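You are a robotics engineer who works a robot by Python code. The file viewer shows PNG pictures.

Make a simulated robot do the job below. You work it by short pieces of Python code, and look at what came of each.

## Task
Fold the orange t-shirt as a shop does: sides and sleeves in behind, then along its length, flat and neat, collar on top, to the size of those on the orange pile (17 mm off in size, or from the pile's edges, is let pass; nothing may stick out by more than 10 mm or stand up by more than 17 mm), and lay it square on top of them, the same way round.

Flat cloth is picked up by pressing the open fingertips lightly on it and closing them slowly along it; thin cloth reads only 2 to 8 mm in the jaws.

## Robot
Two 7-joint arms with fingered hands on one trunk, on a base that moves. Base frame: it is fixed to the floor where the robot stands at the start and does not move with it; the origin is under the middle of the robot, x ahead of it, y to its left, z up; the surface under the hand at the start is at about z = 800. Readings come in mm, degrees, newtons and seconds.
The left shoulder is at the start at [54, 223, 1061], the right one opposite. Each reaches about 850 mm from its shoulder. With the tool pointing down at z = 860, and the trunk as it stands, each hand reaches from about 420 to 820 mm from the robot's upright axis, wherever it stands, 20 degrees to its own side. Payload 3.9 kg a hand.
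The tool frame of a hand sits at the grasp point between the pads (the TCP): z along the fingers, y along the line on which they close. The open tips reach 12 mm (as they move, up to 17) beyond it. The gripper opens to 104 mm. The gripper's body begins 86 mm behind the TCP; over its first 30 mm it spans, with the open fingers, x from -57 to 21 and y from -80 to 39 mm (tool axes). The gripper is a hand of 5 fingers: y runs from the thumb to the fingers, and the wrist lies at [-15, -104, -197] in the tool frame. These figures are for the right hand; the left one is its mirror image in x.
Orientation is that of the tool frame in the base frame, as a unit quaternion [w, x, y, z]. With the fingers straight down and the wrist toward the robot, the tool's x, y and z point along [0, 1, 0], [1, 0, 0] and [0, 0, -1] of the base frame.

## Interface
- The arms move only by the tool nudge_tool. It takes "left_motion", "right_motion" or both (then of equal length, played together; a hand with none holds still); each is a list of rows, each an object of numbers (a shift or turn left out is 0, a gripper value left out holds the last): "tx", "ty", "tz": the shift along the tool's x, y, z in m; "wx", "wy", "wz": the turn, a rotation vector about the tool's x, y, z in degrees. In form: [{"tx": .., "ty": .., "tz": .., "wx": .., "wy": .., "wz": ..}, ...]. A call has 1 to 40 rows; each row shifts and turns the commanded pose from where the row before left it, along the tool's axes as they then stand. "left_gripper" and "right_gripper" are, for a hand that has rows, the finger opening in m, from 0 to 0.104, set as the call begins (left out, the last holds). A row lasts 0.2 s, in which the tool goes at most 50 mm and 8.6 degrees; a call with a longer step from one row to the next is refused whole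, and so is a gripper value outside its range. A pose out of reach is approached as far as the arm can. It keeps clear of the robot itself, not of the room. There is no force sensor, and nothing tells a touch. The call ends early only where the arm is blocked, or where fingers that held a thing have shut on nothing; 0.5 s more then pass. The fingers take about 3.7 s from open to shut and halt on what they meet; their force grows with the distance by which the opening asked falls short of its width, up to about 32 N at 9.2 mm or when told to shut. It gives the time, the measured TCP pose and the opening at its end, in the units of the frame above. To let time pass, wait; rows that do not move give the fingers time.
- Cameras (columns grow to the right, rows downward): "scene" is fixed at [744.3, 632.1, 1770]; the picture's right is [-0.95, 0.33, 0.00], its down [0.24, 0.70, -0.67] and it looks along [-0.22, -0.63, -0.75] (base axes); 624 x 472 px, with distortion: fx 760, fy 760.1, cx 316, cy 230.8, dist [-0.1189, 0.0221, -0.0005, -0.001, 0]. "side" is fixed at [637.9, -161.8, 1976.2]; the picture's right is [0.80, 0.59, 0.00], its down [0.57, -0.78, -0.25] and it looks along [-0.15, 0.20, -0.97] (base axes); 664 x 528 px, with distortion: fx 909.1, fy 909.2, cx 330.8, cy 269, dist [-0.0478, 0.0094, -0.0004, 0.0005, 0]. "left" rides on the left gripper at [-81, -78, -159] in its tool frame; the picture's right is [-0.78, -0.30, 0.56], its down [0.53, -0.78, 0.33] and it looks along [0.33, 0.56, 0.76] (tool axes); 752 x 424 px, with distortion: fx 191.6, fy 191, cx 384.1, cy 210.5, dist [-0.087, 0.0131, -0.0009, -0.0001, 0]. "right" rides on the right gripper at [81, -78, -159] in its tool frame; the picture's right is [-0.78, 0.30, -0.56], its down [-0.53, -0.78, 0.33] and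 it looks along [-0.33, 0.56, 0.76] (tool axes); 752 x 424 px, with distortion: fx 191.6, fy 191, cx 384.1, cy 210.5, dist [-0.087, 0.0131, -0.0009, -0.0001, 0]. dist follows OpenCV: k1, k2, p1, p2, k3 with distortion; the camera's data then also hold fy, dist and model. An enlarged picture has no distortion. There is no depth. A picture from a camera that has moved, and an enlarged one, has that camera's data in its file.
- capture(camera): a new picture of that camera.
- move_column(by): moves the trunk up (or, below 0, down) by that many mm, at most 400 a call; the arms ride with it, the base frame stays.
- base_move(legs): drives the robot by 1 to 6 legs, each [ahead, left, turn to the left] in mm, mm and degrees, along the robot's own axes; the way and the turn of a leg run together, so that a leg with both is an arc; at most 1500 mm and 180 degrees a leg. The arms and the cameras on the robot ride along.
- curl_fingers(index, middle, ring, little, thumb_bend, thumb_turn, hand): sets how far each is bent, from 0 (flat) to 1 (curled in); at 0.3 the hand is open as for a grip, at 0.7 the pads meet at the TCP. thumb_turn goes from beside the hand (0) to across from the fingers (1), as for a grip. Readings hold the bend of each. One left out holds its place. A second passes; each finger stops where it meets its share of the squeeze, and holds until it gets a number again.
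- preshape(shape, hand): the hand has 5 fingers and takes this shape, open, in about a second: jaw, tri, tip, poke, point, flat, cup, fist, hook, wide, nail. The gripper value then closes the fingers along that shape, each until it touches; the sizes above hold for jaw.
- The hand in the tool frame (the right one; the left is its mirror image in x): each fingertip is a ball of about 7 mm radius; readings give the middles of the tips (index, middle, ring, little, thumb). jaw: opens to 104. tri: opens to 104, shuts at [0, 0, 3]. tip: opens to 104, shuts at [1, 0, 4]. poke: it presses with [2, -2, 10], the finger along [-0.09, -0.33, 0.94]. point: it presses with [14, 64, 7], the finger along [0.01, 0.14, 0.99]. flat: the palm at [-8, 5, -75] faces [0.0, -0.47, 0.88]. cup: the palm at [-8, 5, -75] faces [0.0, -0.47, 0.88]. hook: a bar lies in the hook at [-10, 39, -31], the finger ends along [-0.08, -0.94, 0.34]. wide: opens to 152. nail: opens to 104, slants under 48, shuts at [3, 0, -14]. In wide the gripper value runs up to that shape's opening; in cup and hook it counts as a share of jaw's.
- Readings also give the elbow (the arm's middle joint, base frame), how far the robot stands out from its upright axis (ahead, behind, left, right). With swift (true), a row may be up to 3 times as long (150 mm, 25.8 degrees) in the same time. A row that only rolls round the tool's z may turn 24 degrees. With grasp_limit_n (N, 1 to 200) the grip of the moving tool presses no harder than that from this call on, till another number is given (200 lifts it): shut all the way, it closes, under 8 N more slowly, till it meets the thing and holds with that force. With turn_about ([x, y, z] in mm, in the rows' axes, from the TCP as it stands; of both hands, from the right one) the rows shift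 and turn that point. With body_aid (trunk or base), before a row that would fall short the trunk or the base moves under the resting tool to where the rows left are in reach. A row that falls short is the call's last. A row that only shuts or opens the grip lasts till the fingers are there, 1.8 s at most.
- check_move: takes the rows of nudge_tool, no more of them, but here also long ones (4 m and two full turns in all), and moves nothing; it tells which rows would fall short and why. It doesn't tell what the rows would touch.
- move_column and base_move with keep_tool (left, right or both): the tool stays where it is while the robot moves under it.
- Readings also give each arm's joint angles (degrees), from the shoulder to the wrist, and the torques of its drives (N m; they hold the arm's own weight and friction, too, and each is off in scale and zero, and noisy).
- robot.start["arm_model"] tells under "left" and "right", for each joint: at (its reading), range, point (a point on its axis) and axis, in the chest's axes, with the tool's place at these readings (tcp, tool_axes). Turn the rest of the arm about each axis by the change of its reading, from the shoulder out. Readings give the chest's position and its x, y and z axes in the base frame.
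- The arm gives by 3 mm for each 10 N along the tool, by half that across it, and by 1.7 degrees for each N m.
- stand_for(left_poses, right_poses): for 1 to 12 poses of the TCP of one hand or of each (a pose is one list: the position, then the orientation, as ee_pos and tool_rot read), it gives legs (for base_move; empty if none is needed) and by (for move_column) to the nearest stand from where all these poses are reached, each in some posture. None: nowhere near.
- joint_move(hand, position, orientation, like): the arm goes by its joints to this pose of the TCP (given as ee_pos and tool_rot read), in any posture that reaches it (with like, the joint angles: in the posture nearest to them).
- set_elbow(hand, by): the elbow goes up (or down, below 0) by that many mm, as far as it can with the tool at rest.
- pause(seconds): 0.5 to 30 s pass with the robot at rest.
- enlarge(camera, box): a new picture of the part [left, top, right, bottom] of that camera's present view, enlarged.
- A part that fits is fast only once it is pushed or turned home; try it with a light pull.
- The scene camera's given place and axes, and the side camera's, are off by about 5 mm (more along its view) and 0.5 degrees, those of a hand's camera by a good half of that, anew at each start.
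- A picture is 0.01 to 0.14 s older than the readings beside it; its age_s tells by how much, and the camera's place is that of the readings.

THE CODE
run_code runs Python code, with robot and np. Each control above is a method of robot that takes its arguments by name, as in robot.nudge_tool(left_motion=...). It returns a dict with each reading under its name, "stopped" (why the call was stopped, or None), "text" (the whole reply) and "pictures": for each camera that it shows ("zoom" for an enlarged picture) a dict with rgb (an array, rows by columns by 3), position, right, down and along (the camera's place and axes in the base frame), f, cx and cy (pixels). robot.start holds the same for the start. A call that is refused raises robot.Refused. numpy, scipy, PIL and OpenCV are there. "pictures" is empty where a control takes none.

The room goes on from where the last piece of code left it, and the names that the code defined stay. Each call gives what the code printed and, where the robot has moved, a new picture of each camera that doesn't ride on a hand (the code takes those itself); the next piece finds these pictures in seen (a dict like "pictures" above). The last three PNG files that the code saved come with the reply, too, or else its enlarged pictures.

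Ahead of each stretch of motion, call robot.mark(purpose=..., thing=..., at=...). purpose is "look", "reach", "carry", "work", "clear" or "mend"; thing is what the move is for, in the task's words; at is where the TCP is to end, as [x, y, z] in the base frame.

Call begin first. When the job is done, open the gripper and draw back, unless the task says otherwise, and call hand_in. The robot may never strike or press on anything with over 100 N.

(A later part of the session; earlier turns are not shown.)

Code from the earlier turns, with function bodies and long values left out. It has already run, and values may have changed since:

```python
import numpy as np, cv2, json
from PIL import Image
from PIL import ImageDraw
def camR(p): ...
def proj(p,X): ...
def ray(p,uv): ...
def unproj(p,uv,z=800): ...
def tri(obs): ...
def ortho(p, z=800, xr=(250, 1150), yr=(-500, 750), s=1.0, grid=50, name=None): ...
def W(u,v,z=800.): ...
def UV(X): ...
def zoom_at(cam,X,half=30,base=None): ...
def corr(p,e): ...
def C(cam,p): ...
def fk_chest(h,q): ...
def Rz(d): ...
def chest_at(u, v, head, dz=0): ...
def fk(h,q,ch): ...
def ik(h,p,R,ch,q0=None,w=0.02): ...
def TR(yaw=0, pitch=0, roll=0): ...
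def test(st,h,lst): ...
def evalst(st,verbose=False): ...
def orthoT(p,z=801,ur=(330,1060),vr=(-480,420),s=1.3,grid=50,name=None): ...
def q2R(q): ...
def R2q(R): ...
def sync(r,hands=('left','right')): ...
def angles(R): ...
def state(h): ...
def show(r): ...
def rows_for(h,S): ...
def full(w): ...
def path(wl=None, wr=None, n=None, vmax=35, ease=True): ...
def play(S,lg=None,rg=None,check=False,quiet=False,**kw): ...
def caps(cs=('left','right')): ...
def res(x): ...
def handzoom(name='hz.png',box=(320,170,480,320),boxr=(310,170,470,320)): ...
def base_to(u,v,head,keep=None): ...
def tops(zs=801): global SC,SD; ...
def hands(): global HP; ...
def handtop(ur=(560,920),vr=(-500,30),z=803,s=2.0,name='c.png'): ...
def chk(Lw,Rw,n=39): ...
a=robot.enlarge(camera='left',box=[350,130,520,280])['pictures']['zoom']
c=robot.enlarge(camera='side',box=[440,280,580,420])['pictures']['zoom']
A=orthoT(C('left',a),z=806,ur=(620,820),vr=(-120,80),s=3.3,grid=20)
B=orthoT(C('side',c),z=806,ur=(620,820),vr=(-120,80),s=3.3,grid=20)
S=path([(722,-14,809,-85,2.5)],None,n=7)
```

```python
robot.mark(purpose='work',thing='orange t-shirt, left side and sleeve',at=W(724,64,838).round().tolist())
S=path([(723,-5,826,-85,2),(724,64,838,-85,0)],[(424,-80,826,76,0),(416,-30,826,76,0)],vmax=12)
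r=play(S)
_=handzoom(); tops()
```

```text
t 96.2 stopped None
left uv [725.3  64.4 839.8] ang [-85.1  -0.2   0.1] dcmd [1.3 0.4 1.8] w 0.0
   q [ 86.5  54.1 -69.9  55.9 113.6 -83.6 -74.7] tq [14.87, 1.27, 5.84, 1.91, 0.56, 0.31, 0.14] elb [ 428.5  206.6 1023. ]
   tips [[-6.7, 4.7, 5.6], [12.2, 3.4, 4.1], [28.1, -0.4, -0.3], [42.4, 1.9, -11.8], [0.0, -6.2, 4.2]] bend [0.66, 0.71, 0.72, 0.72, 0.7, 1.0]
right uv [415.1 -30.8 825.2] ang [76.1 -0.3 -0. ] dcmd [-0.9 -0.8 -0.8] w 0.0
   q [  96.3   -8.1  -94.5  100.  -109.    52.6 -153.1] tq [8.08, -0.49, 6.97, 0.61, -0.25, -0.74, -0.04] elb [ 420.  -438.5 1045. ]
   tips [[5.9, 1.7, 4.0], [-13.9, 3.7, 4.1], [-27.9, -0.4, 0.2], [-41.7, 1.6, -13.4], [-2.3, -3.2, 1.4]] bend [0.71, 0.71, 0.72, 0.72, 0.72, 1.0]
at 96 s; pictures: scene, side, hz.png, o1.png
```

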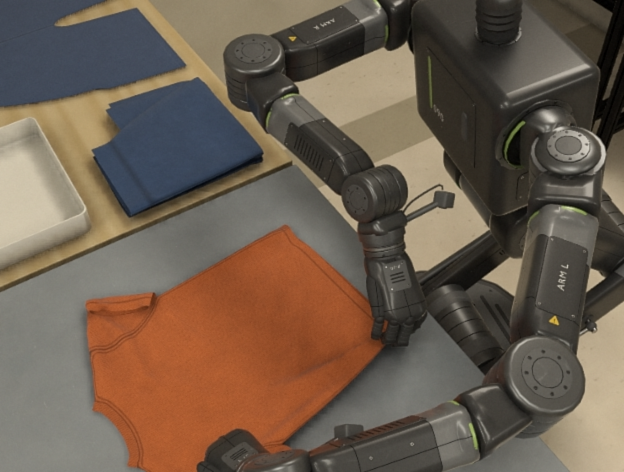

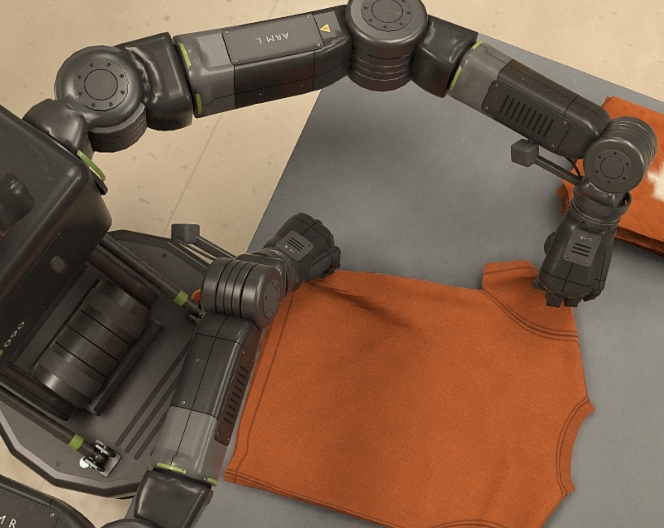

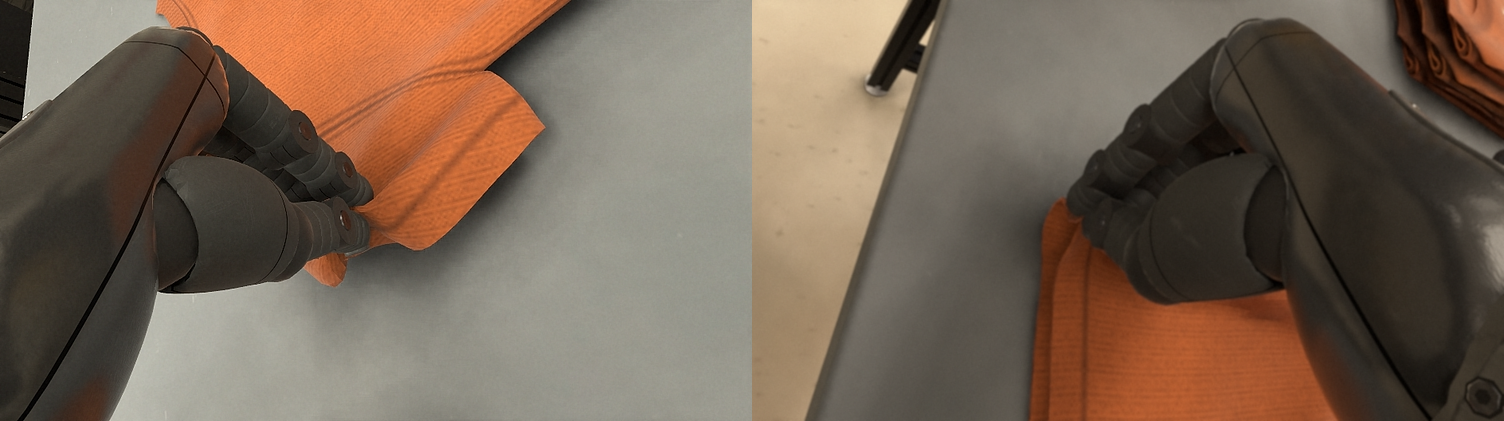

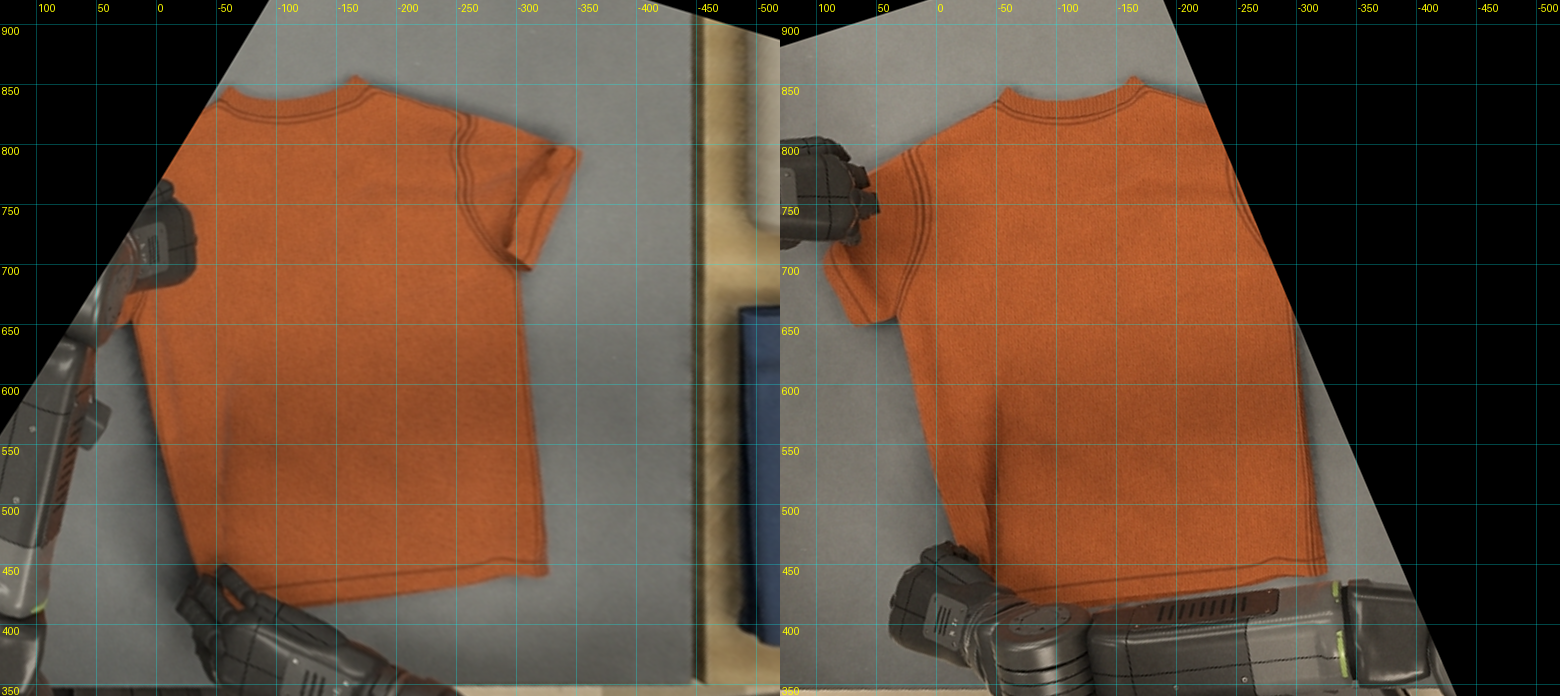

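```python
S=path(None,[(409,2,826,76,0)],vmax=10)
r=play(S)
tops()
HP=caps(); handtop(ur=(360,880),vr=(-400,140),s=1.3)
```

```text
t 98.0 stopped None
left uv [725.3  64.3 839.7] ang [-85.1  -0.2   0.1] dcmd [1.3 0.3 1.7] w 0.0
   q [ 86.5  54.1 -69.9  55.9 113.5 -83.6 -74.7] tq [14.32, 1.23, 5.7, 2.18, 0.7, 0.29, 0.16] elb [ 428.3  205.6 1023. ]
   tips [[-6.7, 4.7, 5.6], [12.2, 3.4, 4.1], [28.1, -0.4, -0.3], [42.4, 1.9, -11.8], [0.0, -6.2, 4.2]] bend [0.66, 0.71, 0.72, 0.72, 0.7, 1.0]
right uv [407.8   1.2 824.4] ang [76.1 -0.5 -0. ] dcmd [-1.2 -0.8 -1.6] w 0.0
   q [  96.1  -13.8  -94.5   95.4 -109.6   52.9 -151.9] tq [7.34, -0.67, 7.23, 0.32, -0.39, -0.75, 0.06] elb [ 418.3 -406.2 1044. ]
   tips [[5.9, 1.7, 4.0], [-13.9, 3.7, 4.1], [-27.9, -0.4, 0.2], [-41.7, 1.6, -13.4], [-2.3, -3.2, 1.4]] bend [0.71, 0.71, 0.72, 0.72, 0.72, 1.0]
at 98 s; pictures: scene, side, o1.png, c.png
```

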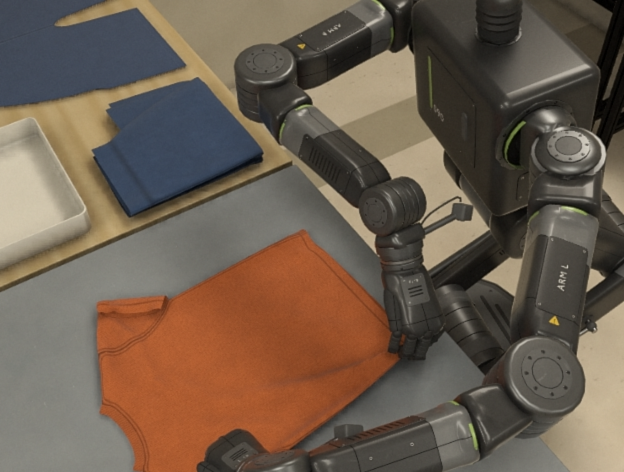

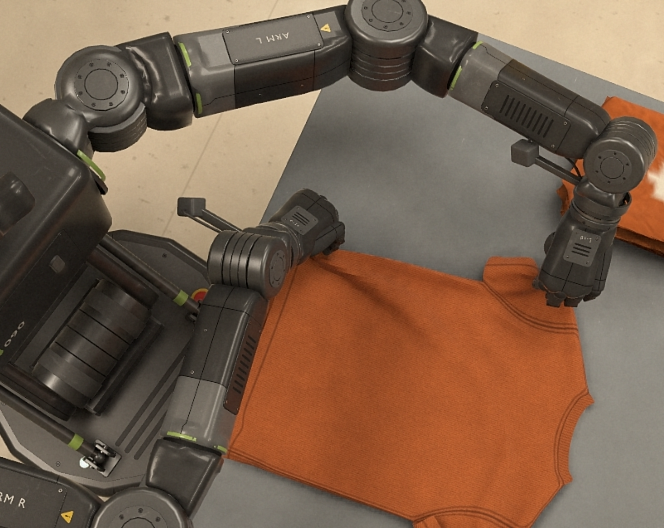

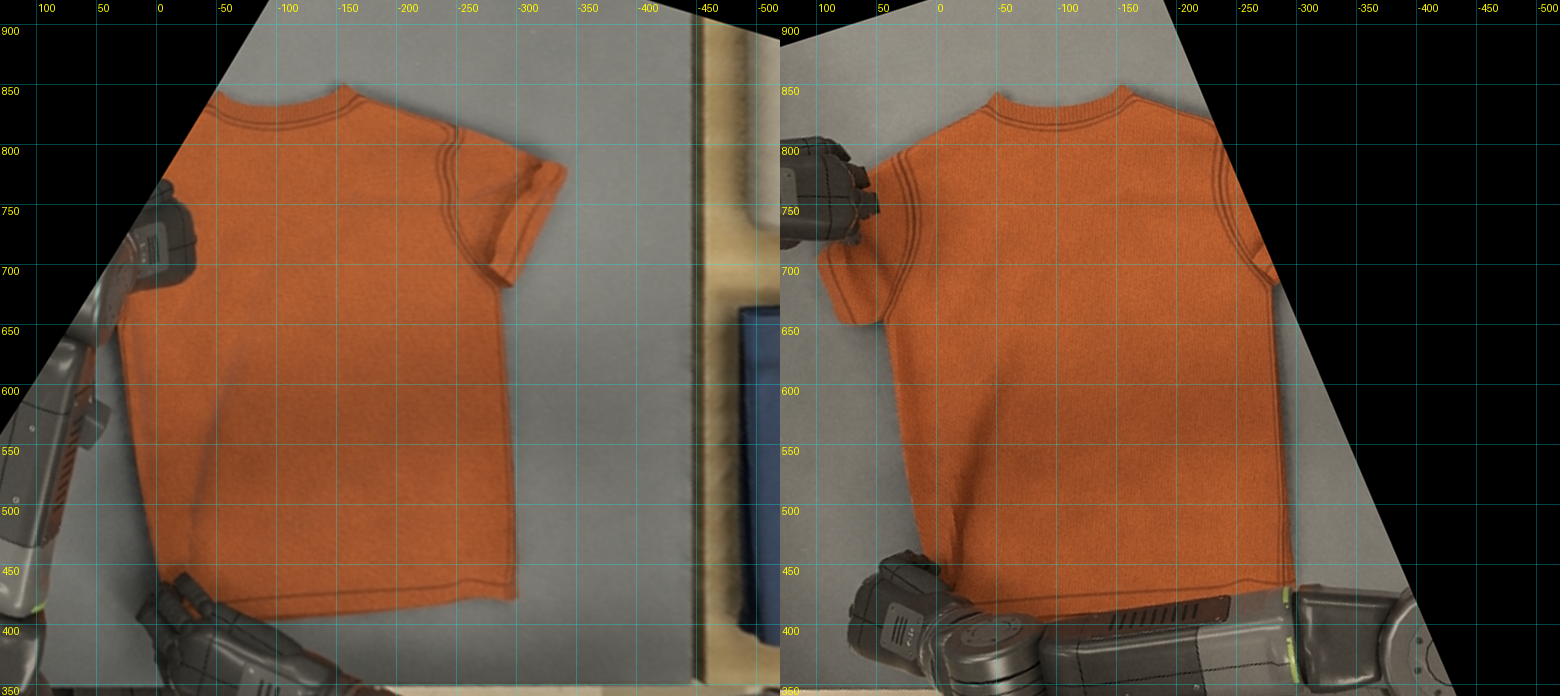

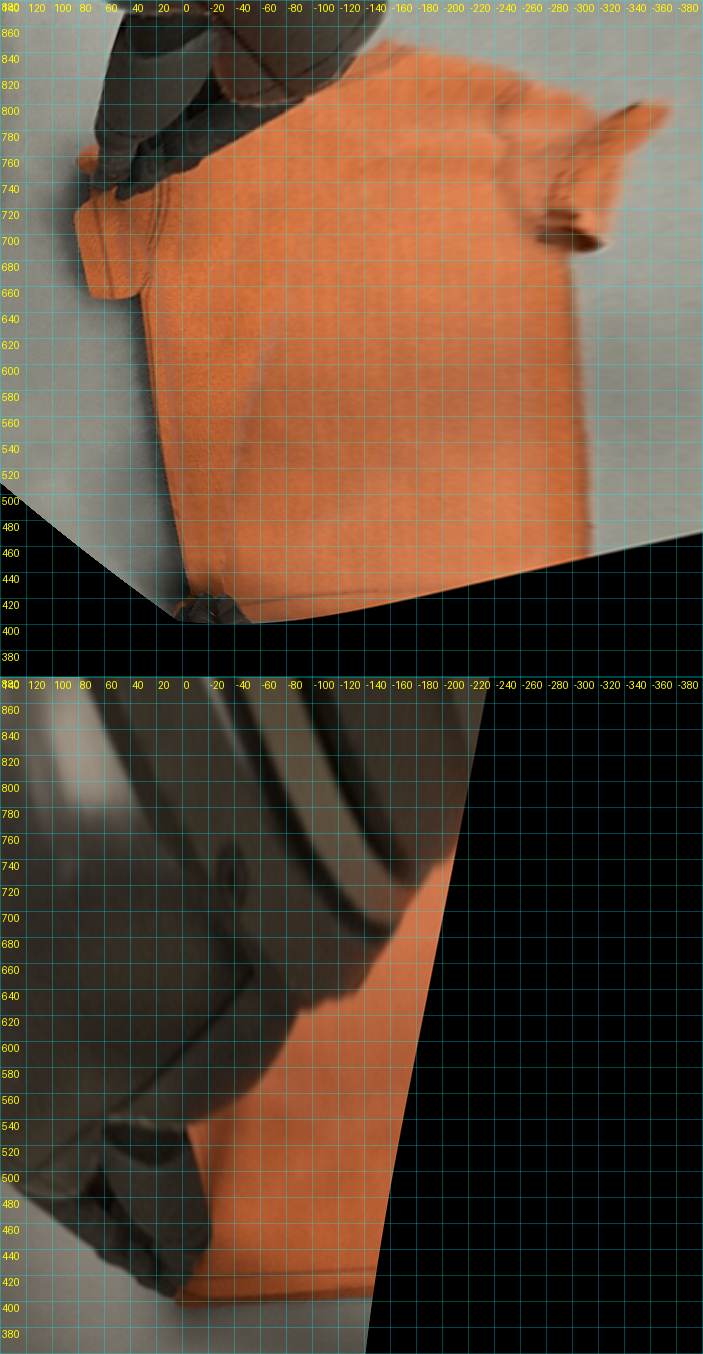

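```python
AX=dict(o=np.array([410.,-138.]),a=np.radians(4.5))
def ST(s,t):
    a=AX['a']; return AX['o']+s*np.array([np.cos(a),np.sin(a)])+t*np.array([-np.sin(a),np.cos(a)])
def toST(u,v):
    a=AX['a']; d=np.array([u,v])-AX['o']; return np.array([d@[np.cos(a),np.sin(a)],d@[-np.sin(a),np.cos(a)]])
sl,tl=toST(*state('left')[:2]); sr,tr=toST(*state('right')[:2]); print(sl,tl,sr,tr)
Lw=[];Rw=[]
for th in (35,65,95,125,155,180):
    c_,s_=np.cos(np.radians(th)),np.sin(np.radians(th)); k=th/180
    Lw.append((*ST(sl,(tl+14)/2+(tl-14)/2*c_),838-6*k+62*s_,-85,-20*k))
    Rw.append((*ST(sr,(tr+52)/2+(tr-52)/2*c_),826+2*k+32*s_,76,15*k))
print(np.array(Lw),np.array(Rw))
robot.mark(purpose='work',thing='orange t-shirt, fold left side and sleeve in',at=W(*Lw[-1][:3]).round().tolist())
S=path(Lw,Rw,vmax=17)
if chk(Lw,Rw):
    r=play(S); tops(808); HP=caps(); _=handzoom()
```

```text
328.8807801292268 176.74114535554853 9.987356068165221 139.64688581836575
[[725.2  49.3 872.4 -85.   -3.9]
 [727.7  17.2 892.  -85.   -7.2]
 [730.9 -24.2 896.6 -85.  -10.6]
 [734.  -63.6 884.6 -85.  -13.9]
 [736.2 -90.6 859.  -85.  -17.2]
 [736.8 -98.2 832.  -85.  -20. ]] [[409.6  -5.9 844.7  76.    2.9]
 [411.  -23.2 855.7  76.    5.4]
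 [412.7 -45.5 858.9  76.    7.9]
 [414.4 -66.7 853.6  76.   10.4]
 [415.6 -81.3 841.2  76.   12.9]
 [415.9 -85.4 828.   76.   15. ]]
every row is in reach
t 101.9 stopped None
left uv [737.  -97.8 832.7] ang [-84.9 -20.2   0.2] dcmd [0.3 0.5 0.7] w 0.0
   q [ 93.9  32.2 -80.   58.1  94.9 -82.6 -49. ] tq [17.94, -0.22, 5.41, 2.15, 0.21, 0.29, 0.19] elb [ 490.8   95.5 1038. ]
   tips [[-6.7, 4.7, 5.6], [12.5, 2.0, 5.3], [28.1, -0.4, -0.3], [42.4, 1.9, -11.8], [0.0, -6.2, 4.2]] bend [0.66, 0.71, 0.72, 0.72, 0.7, 1.0]
right uv [415.1 -86.3 827.6] ang [76.2 14.5 -0.2] dcmd [-0.8 -0.9 -0.4] w 0.0
   q [  88.9    9.9  -94.1  116.3 -124.9   41.7 -149.9] tq [8.33, -0.69, 6.94, 1.56, -0.34, -0.82, -0.03] elb [ 400.3 -539.7 1002. ]
   tips [[5.9, 1.7, 4.0], [-13.9, 3.7, 4.1], [-27.9, -0.4, 0.2], [-41.7, 1.6, -13.4], [-4.2, -1.2, 1.6]] bend [0.71, 0.71, 0.72, 0.72, 0.73, 1.0]
at 102 s; pictures: scene, side, o1.png, hz.png
```

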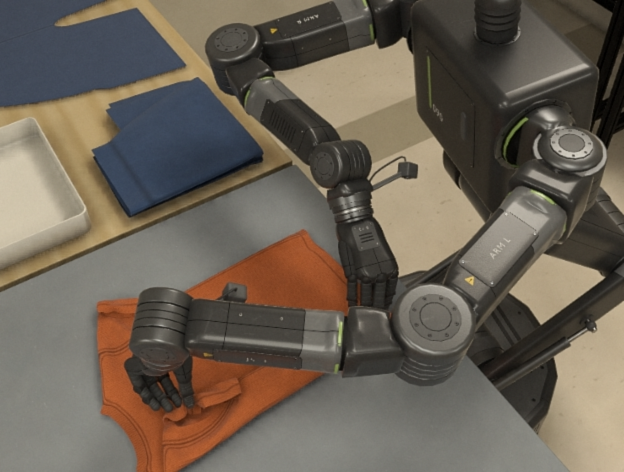

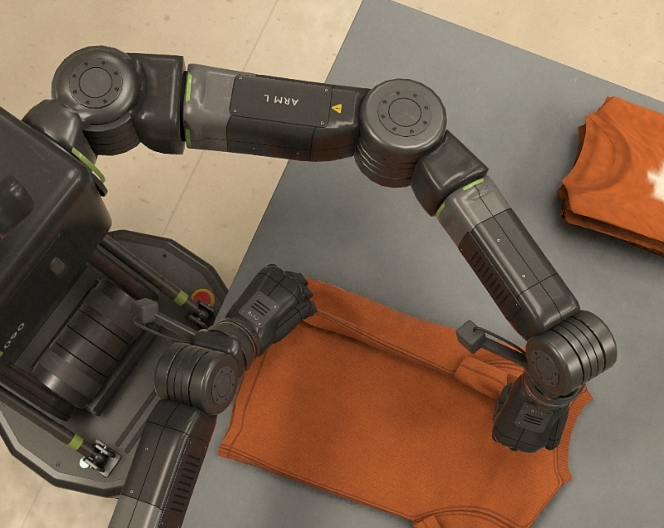

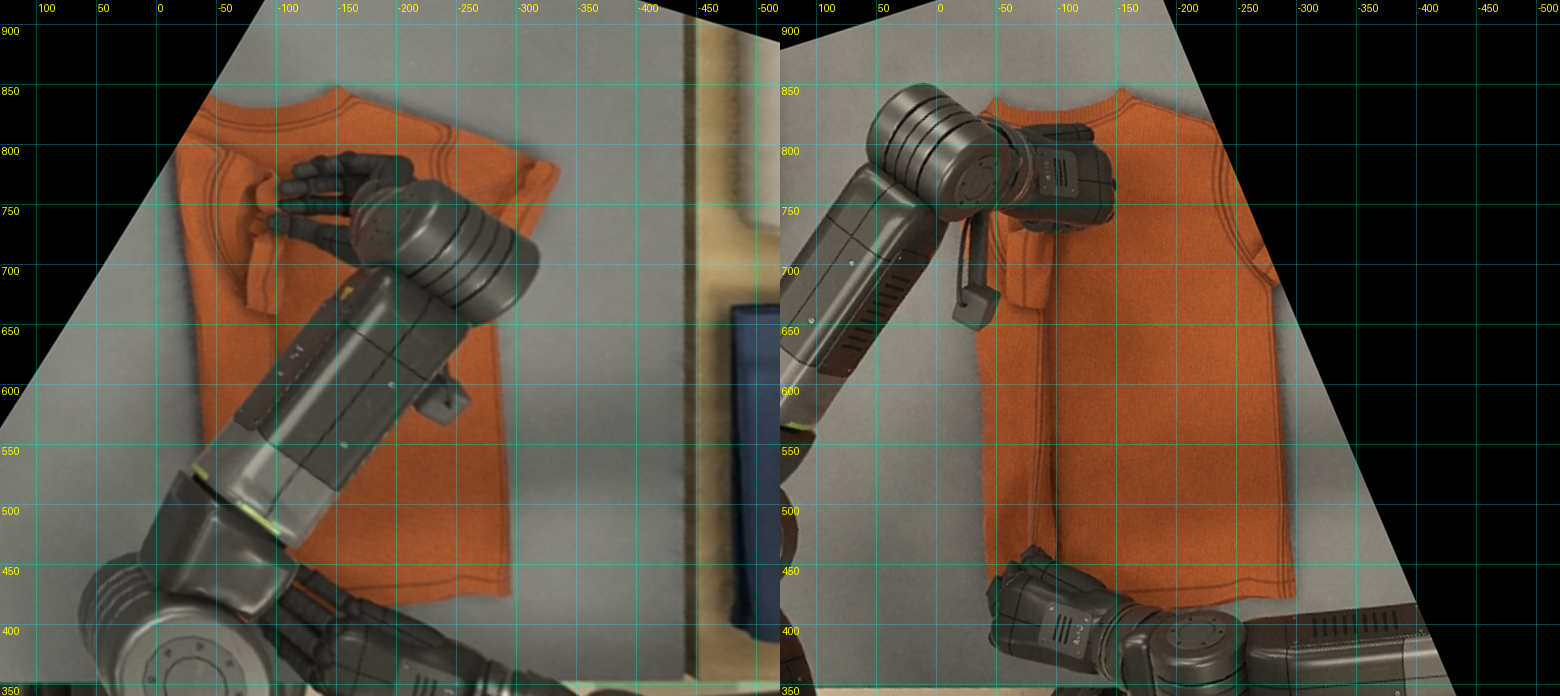

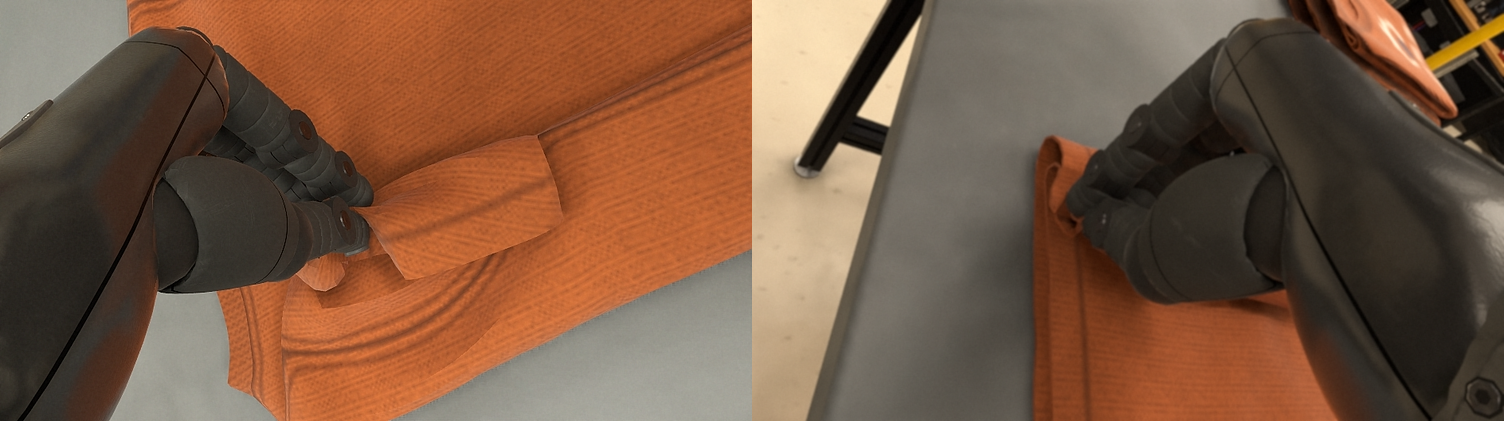

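```python
S=path([(*ST(sl,5),824,-85,-20)],[(*ST(sr-2,43),822,76,15)],n=5)
r=play(S)
def edges(zs=807,ur=(380,880),vr=(-400,60),s=1.7,name='o1.png',lines=(88,0,-88),zoom=True):
    global SC,SD
    SC=C('scene',robot.capture(camera='scene')['pictures']['scene']); SD=C('side',robot.capture(camera='side')['pictures']['side'])
    out=[]
    for p in(SC,SD):
        I=orthoT(p,z=zs,ur=ur,vr=vr,s=s,grid=50); d=ImageDraw.Draw(I,'RGBA')
        for t in lines:
            a,b=ST(-20,t),ST(470,t); d.line([((vr[1]-a[1])*s,(ur[1]-a[0])*s),((vr[1]-b[1])*s,(ur[1]-b[0])*s)],fill=(0,255,0,150))
        out.append(np.array(I))
    Image.fromarray(np.hstack(out)).save(name)
edges(); _=handzoom()
```

```text
t 103.3 stopped None
left uv [ 737.8 -107.   824.9] ang [-84.9 -20.2   0.2] dcmd [0.3 0.2 0.9] w 0.0
   q [ 93.2  30.9 -80.   57.2  94.4 -81.8 -48.8] tq [17.1, -0.06, 5.43, 2.07, 0.21, 0.37, 0.1] elb [ 493.3   88.7 1034. ]
   tips [[-6.7, 4.7, 5.6], [12.5, 2.0, 5.3], [28.1, -0.4, -0.3], [42.4, 1.9, -11.8], [0.0, -6.2, 4.2]] bend [0.66, 0.71, 0.72, 0.72, 0.7, 1.0]
right uv [413.9 -95.7 820.8] ang [76.2 14.5 -0.2] dcmd [-0.7 -1.2 -1.2] w 0.0
   q [  88.2   11.6  -94.8  117.3 -125.7   41.1 -150.3] tq [7.98, -0.42, 6.5, 1.85, -0.29, -0.83, -0.07] elb [ 396.1 -549.   998. ]
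   tips [[5.9, 1.7, 4.0], [-13.9, 3.7, 4.1], [-27.9, -0.4, 0.2], [-41.7, 1.6, -13.4], [-4.2, -1.2, 1.6]] bend [0.71, 0.71, 0.72, 0.72, 0.73, 1.0]
at 103 s; pictures: scene, side, o1.png, hz.png
```

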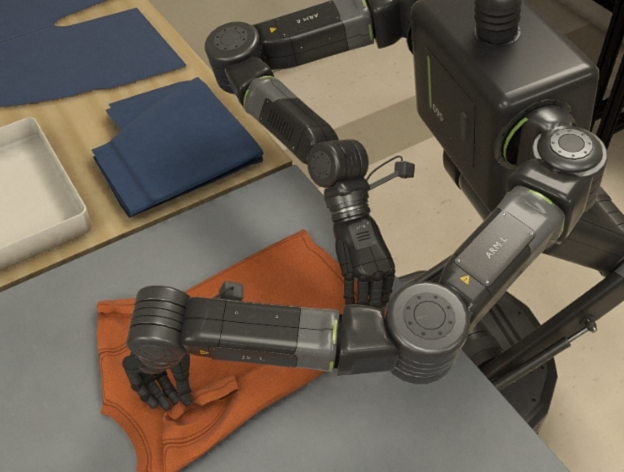

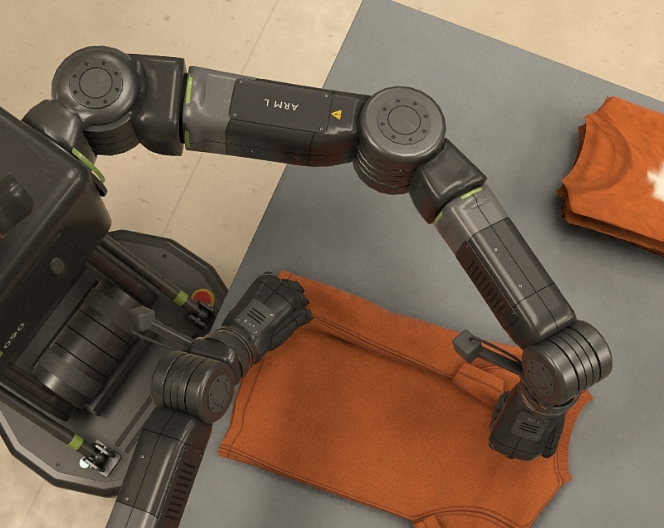

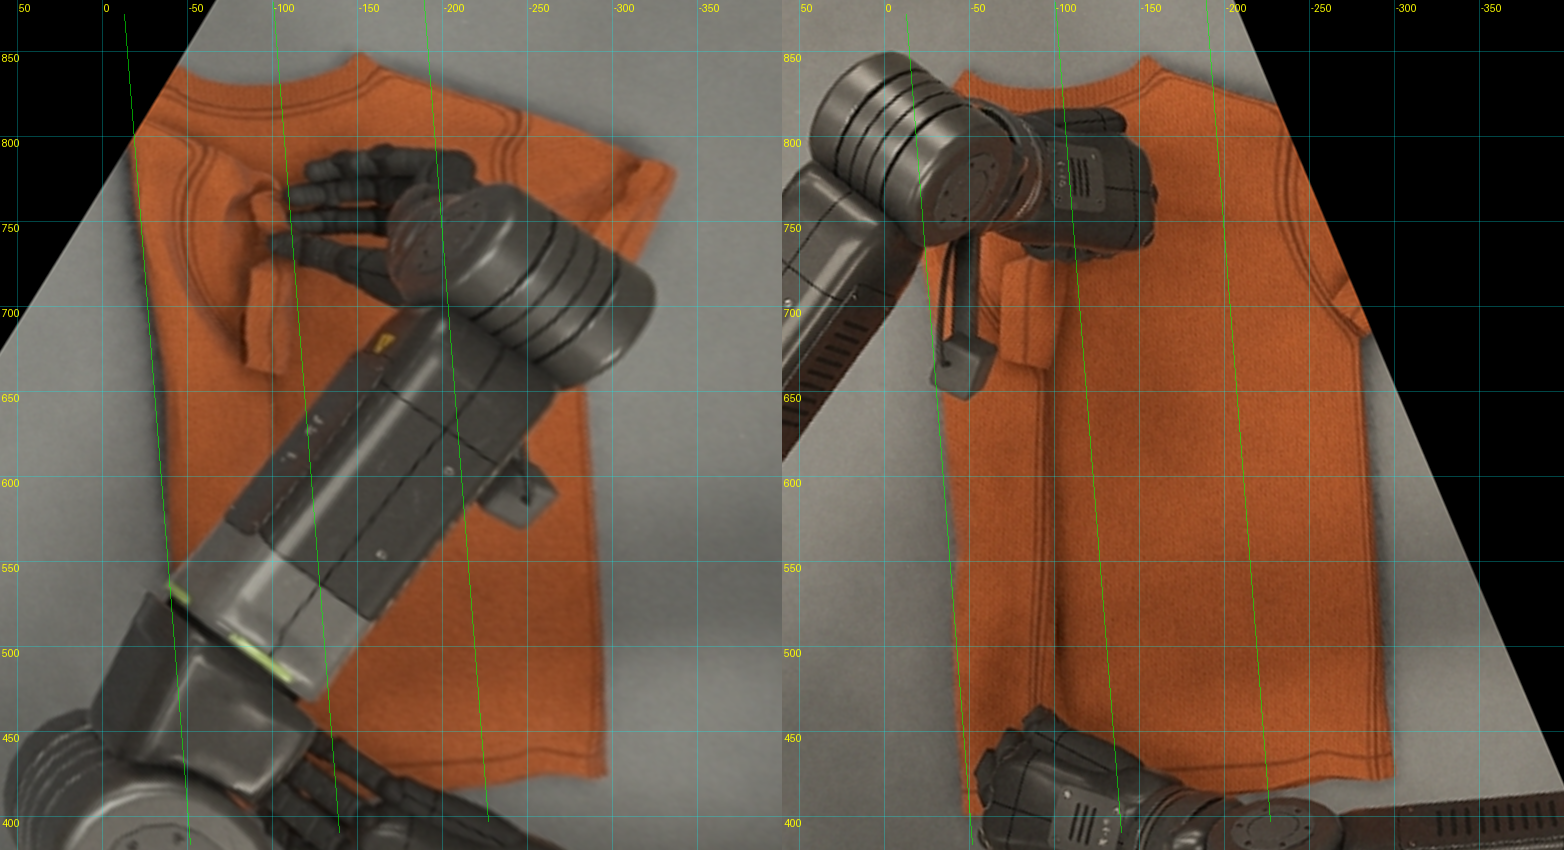

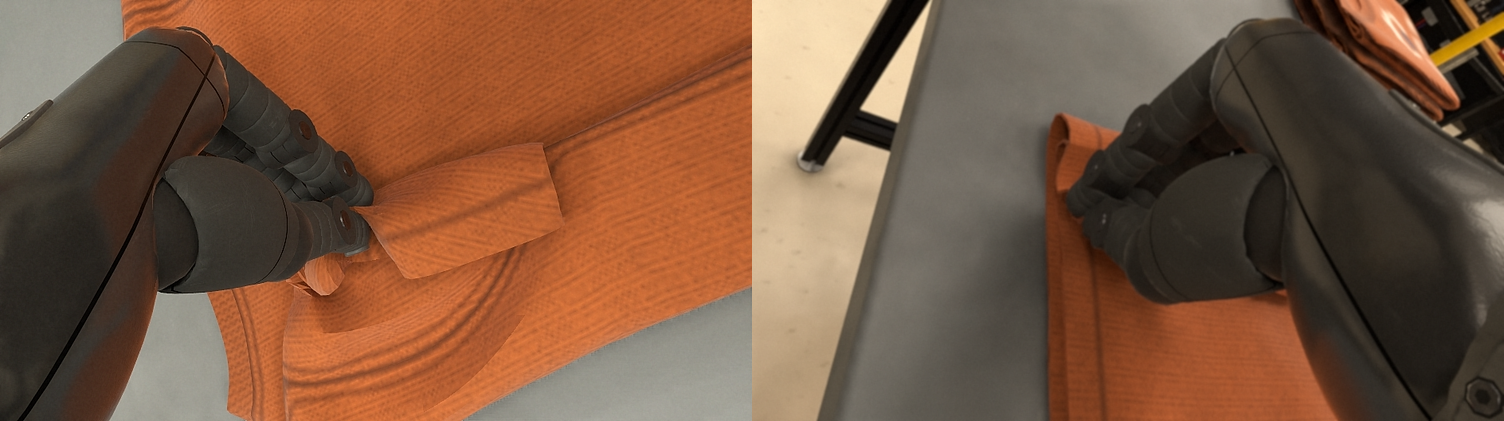

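```python
robot.mark(purpose='clear',thing='orange t-shirt',at=W(738,-104,832).round().tolist())
S=path([(738,-104,832,-85,-4)],[(415,-112,824,74,8),(417,-130,834,70,4)][-1:],n=9,ease=False)
r=play(S,lg=50,rg=36)
edges(); _=handzoom()
```

```text
t 105.4 stopped None
left uv [ 739.2 -103.8  833.3] ang [-85.   -4.2   0.3] dcmd [1.2 0.2 1.3] w 48.5
   q [ 88.7  38.1 -73.5  60.5 104.3 -75.1 -55.6] tq [16.52, 0.8, 6.06, 2.67, 0.56, 0.42, 0.17] elb [ 476.1  128.7 1019. ]
   tips [[-6.4, 31.8, 4.4], [11.0, 32.1, 4.0], [27.1, 32.0, 0.5], [41.8, 35.5, -13.7], [-0.8, -32.6, 2.7]] bend [0.51, 0.51, 0.51, 0.51, 0.52, 1.0]
right uv [ 415.8 -130.2  833.6] ang [70.3  3.9  0.1] dcmd [-1.2 -0.2 -0.4] w 37.0
   q [  95.1   11.6  -93.8  118.9 -116.9   51.9 -146. ] tq [8.41, -0.43, 6.72, 0.48, -0.39, -0.62, -0.09] elb [ 401.2 -549.1 1038. ]
   tips [[6.1, 24.9, 4.8], [-11.3, 25.0, 3.8], [-28.6, 25.2, 0.7], [-41.8, 27.6, -11.7], [0.0, -25.9, 2.6]] bend [0.56, 0.56, 0.56, 0.56, 0.55, 1.0]
at 105 s; pictures: scene, side, o1.png, hz.png
```

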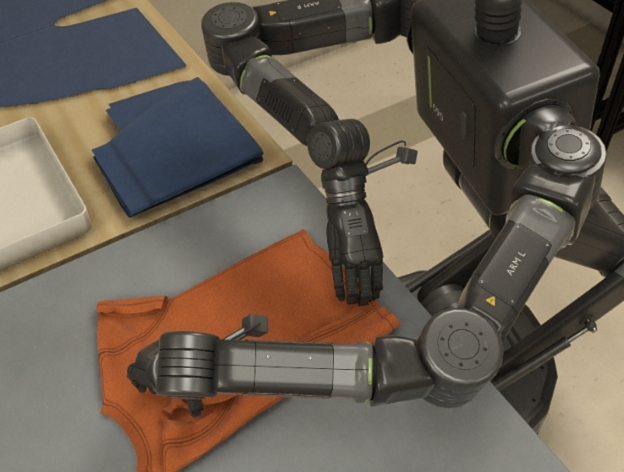

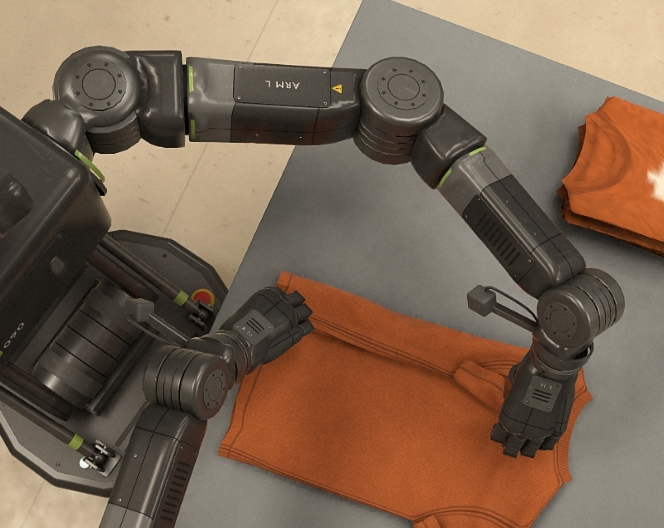

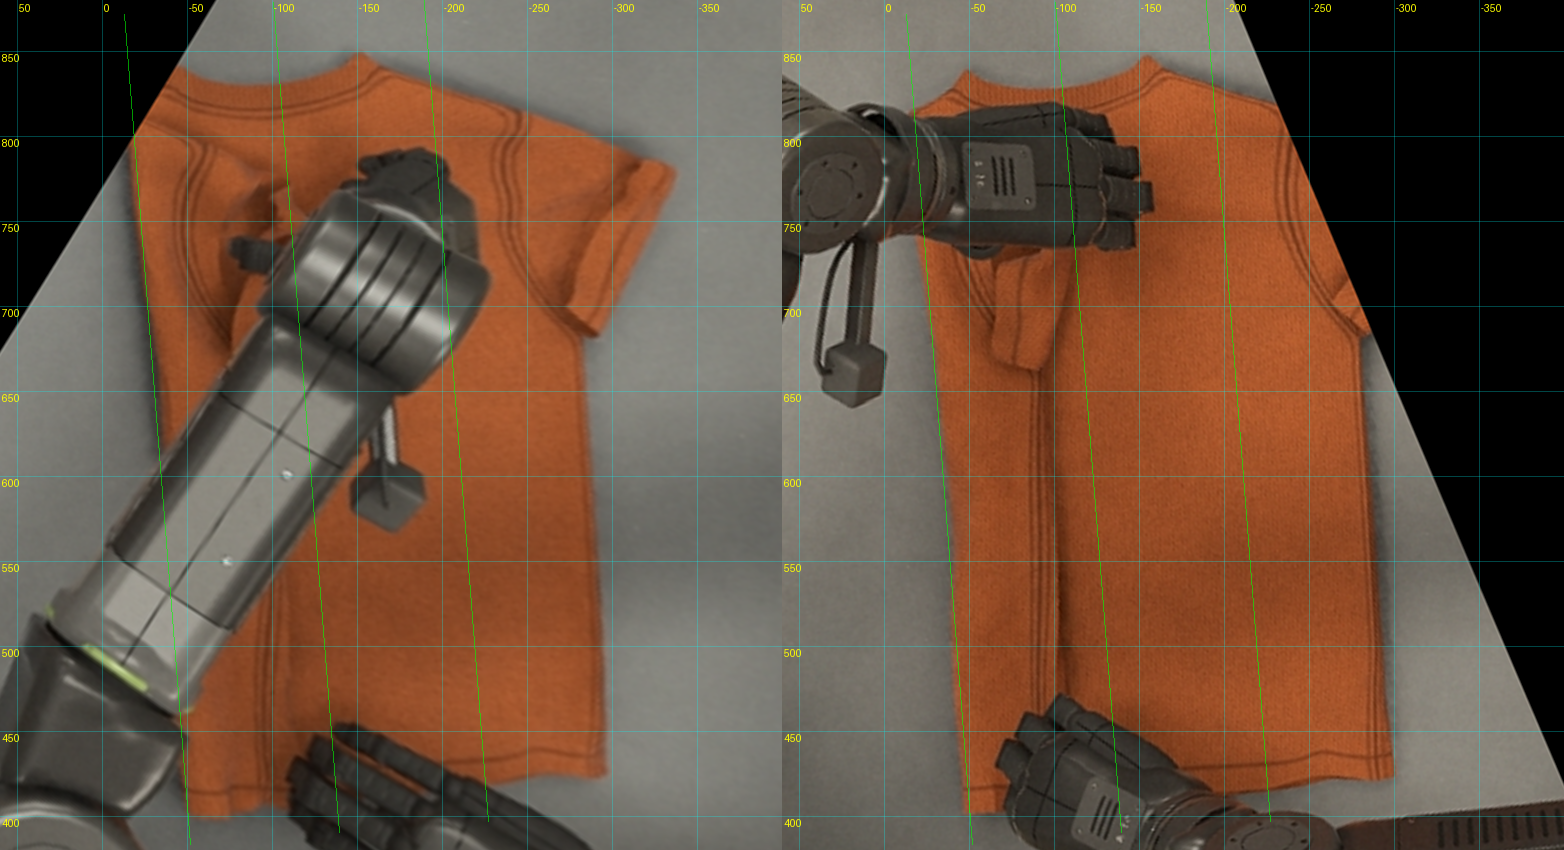

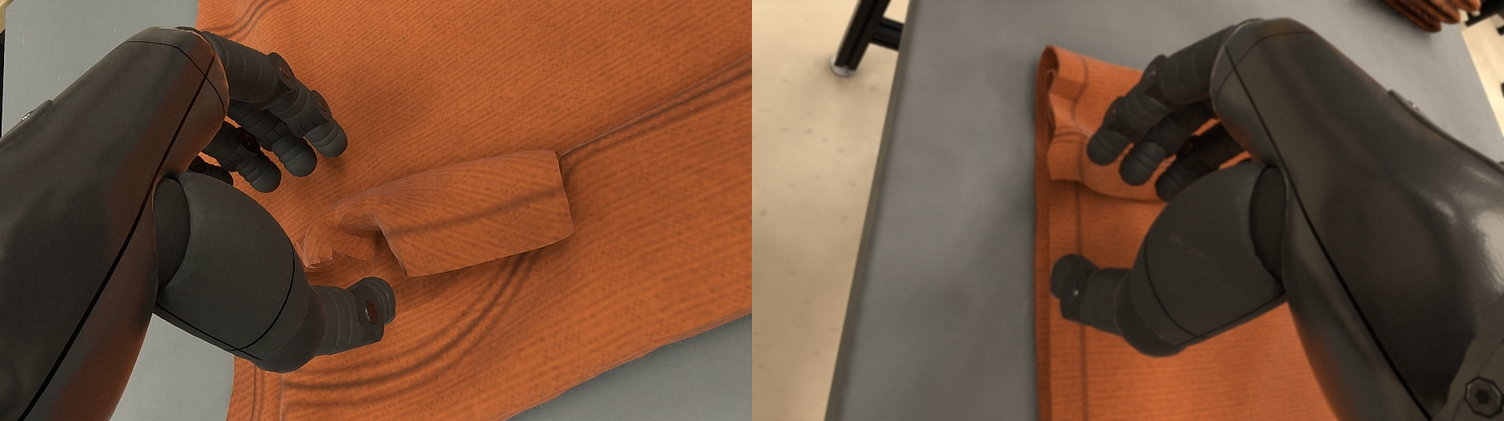

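```python
a=robot.enlarge(camera='left',box=[360,205,480,300])['pictures']['zoom']; Image.fromarray(a['rgb']).resize((1504,842),Image.LANCZOS).save('a.png')
b=robot.enlarge(camera='scene',box=[130,360,270,466])['pictures']['zoom']; Image.fromarray(b['rgb']).resize((1248,942),Image.LANCZOS).save('b.png')
c=robot.enlarge(camera='side',box=[430,320,570,431])['pictures']['zoom']; Image.fromarray(c['rgb']).resize((1328,1048),Image.LANCZOS).save('c.png')
```

```text
at 105 s; pictures: a.png, b.png, c.png
```

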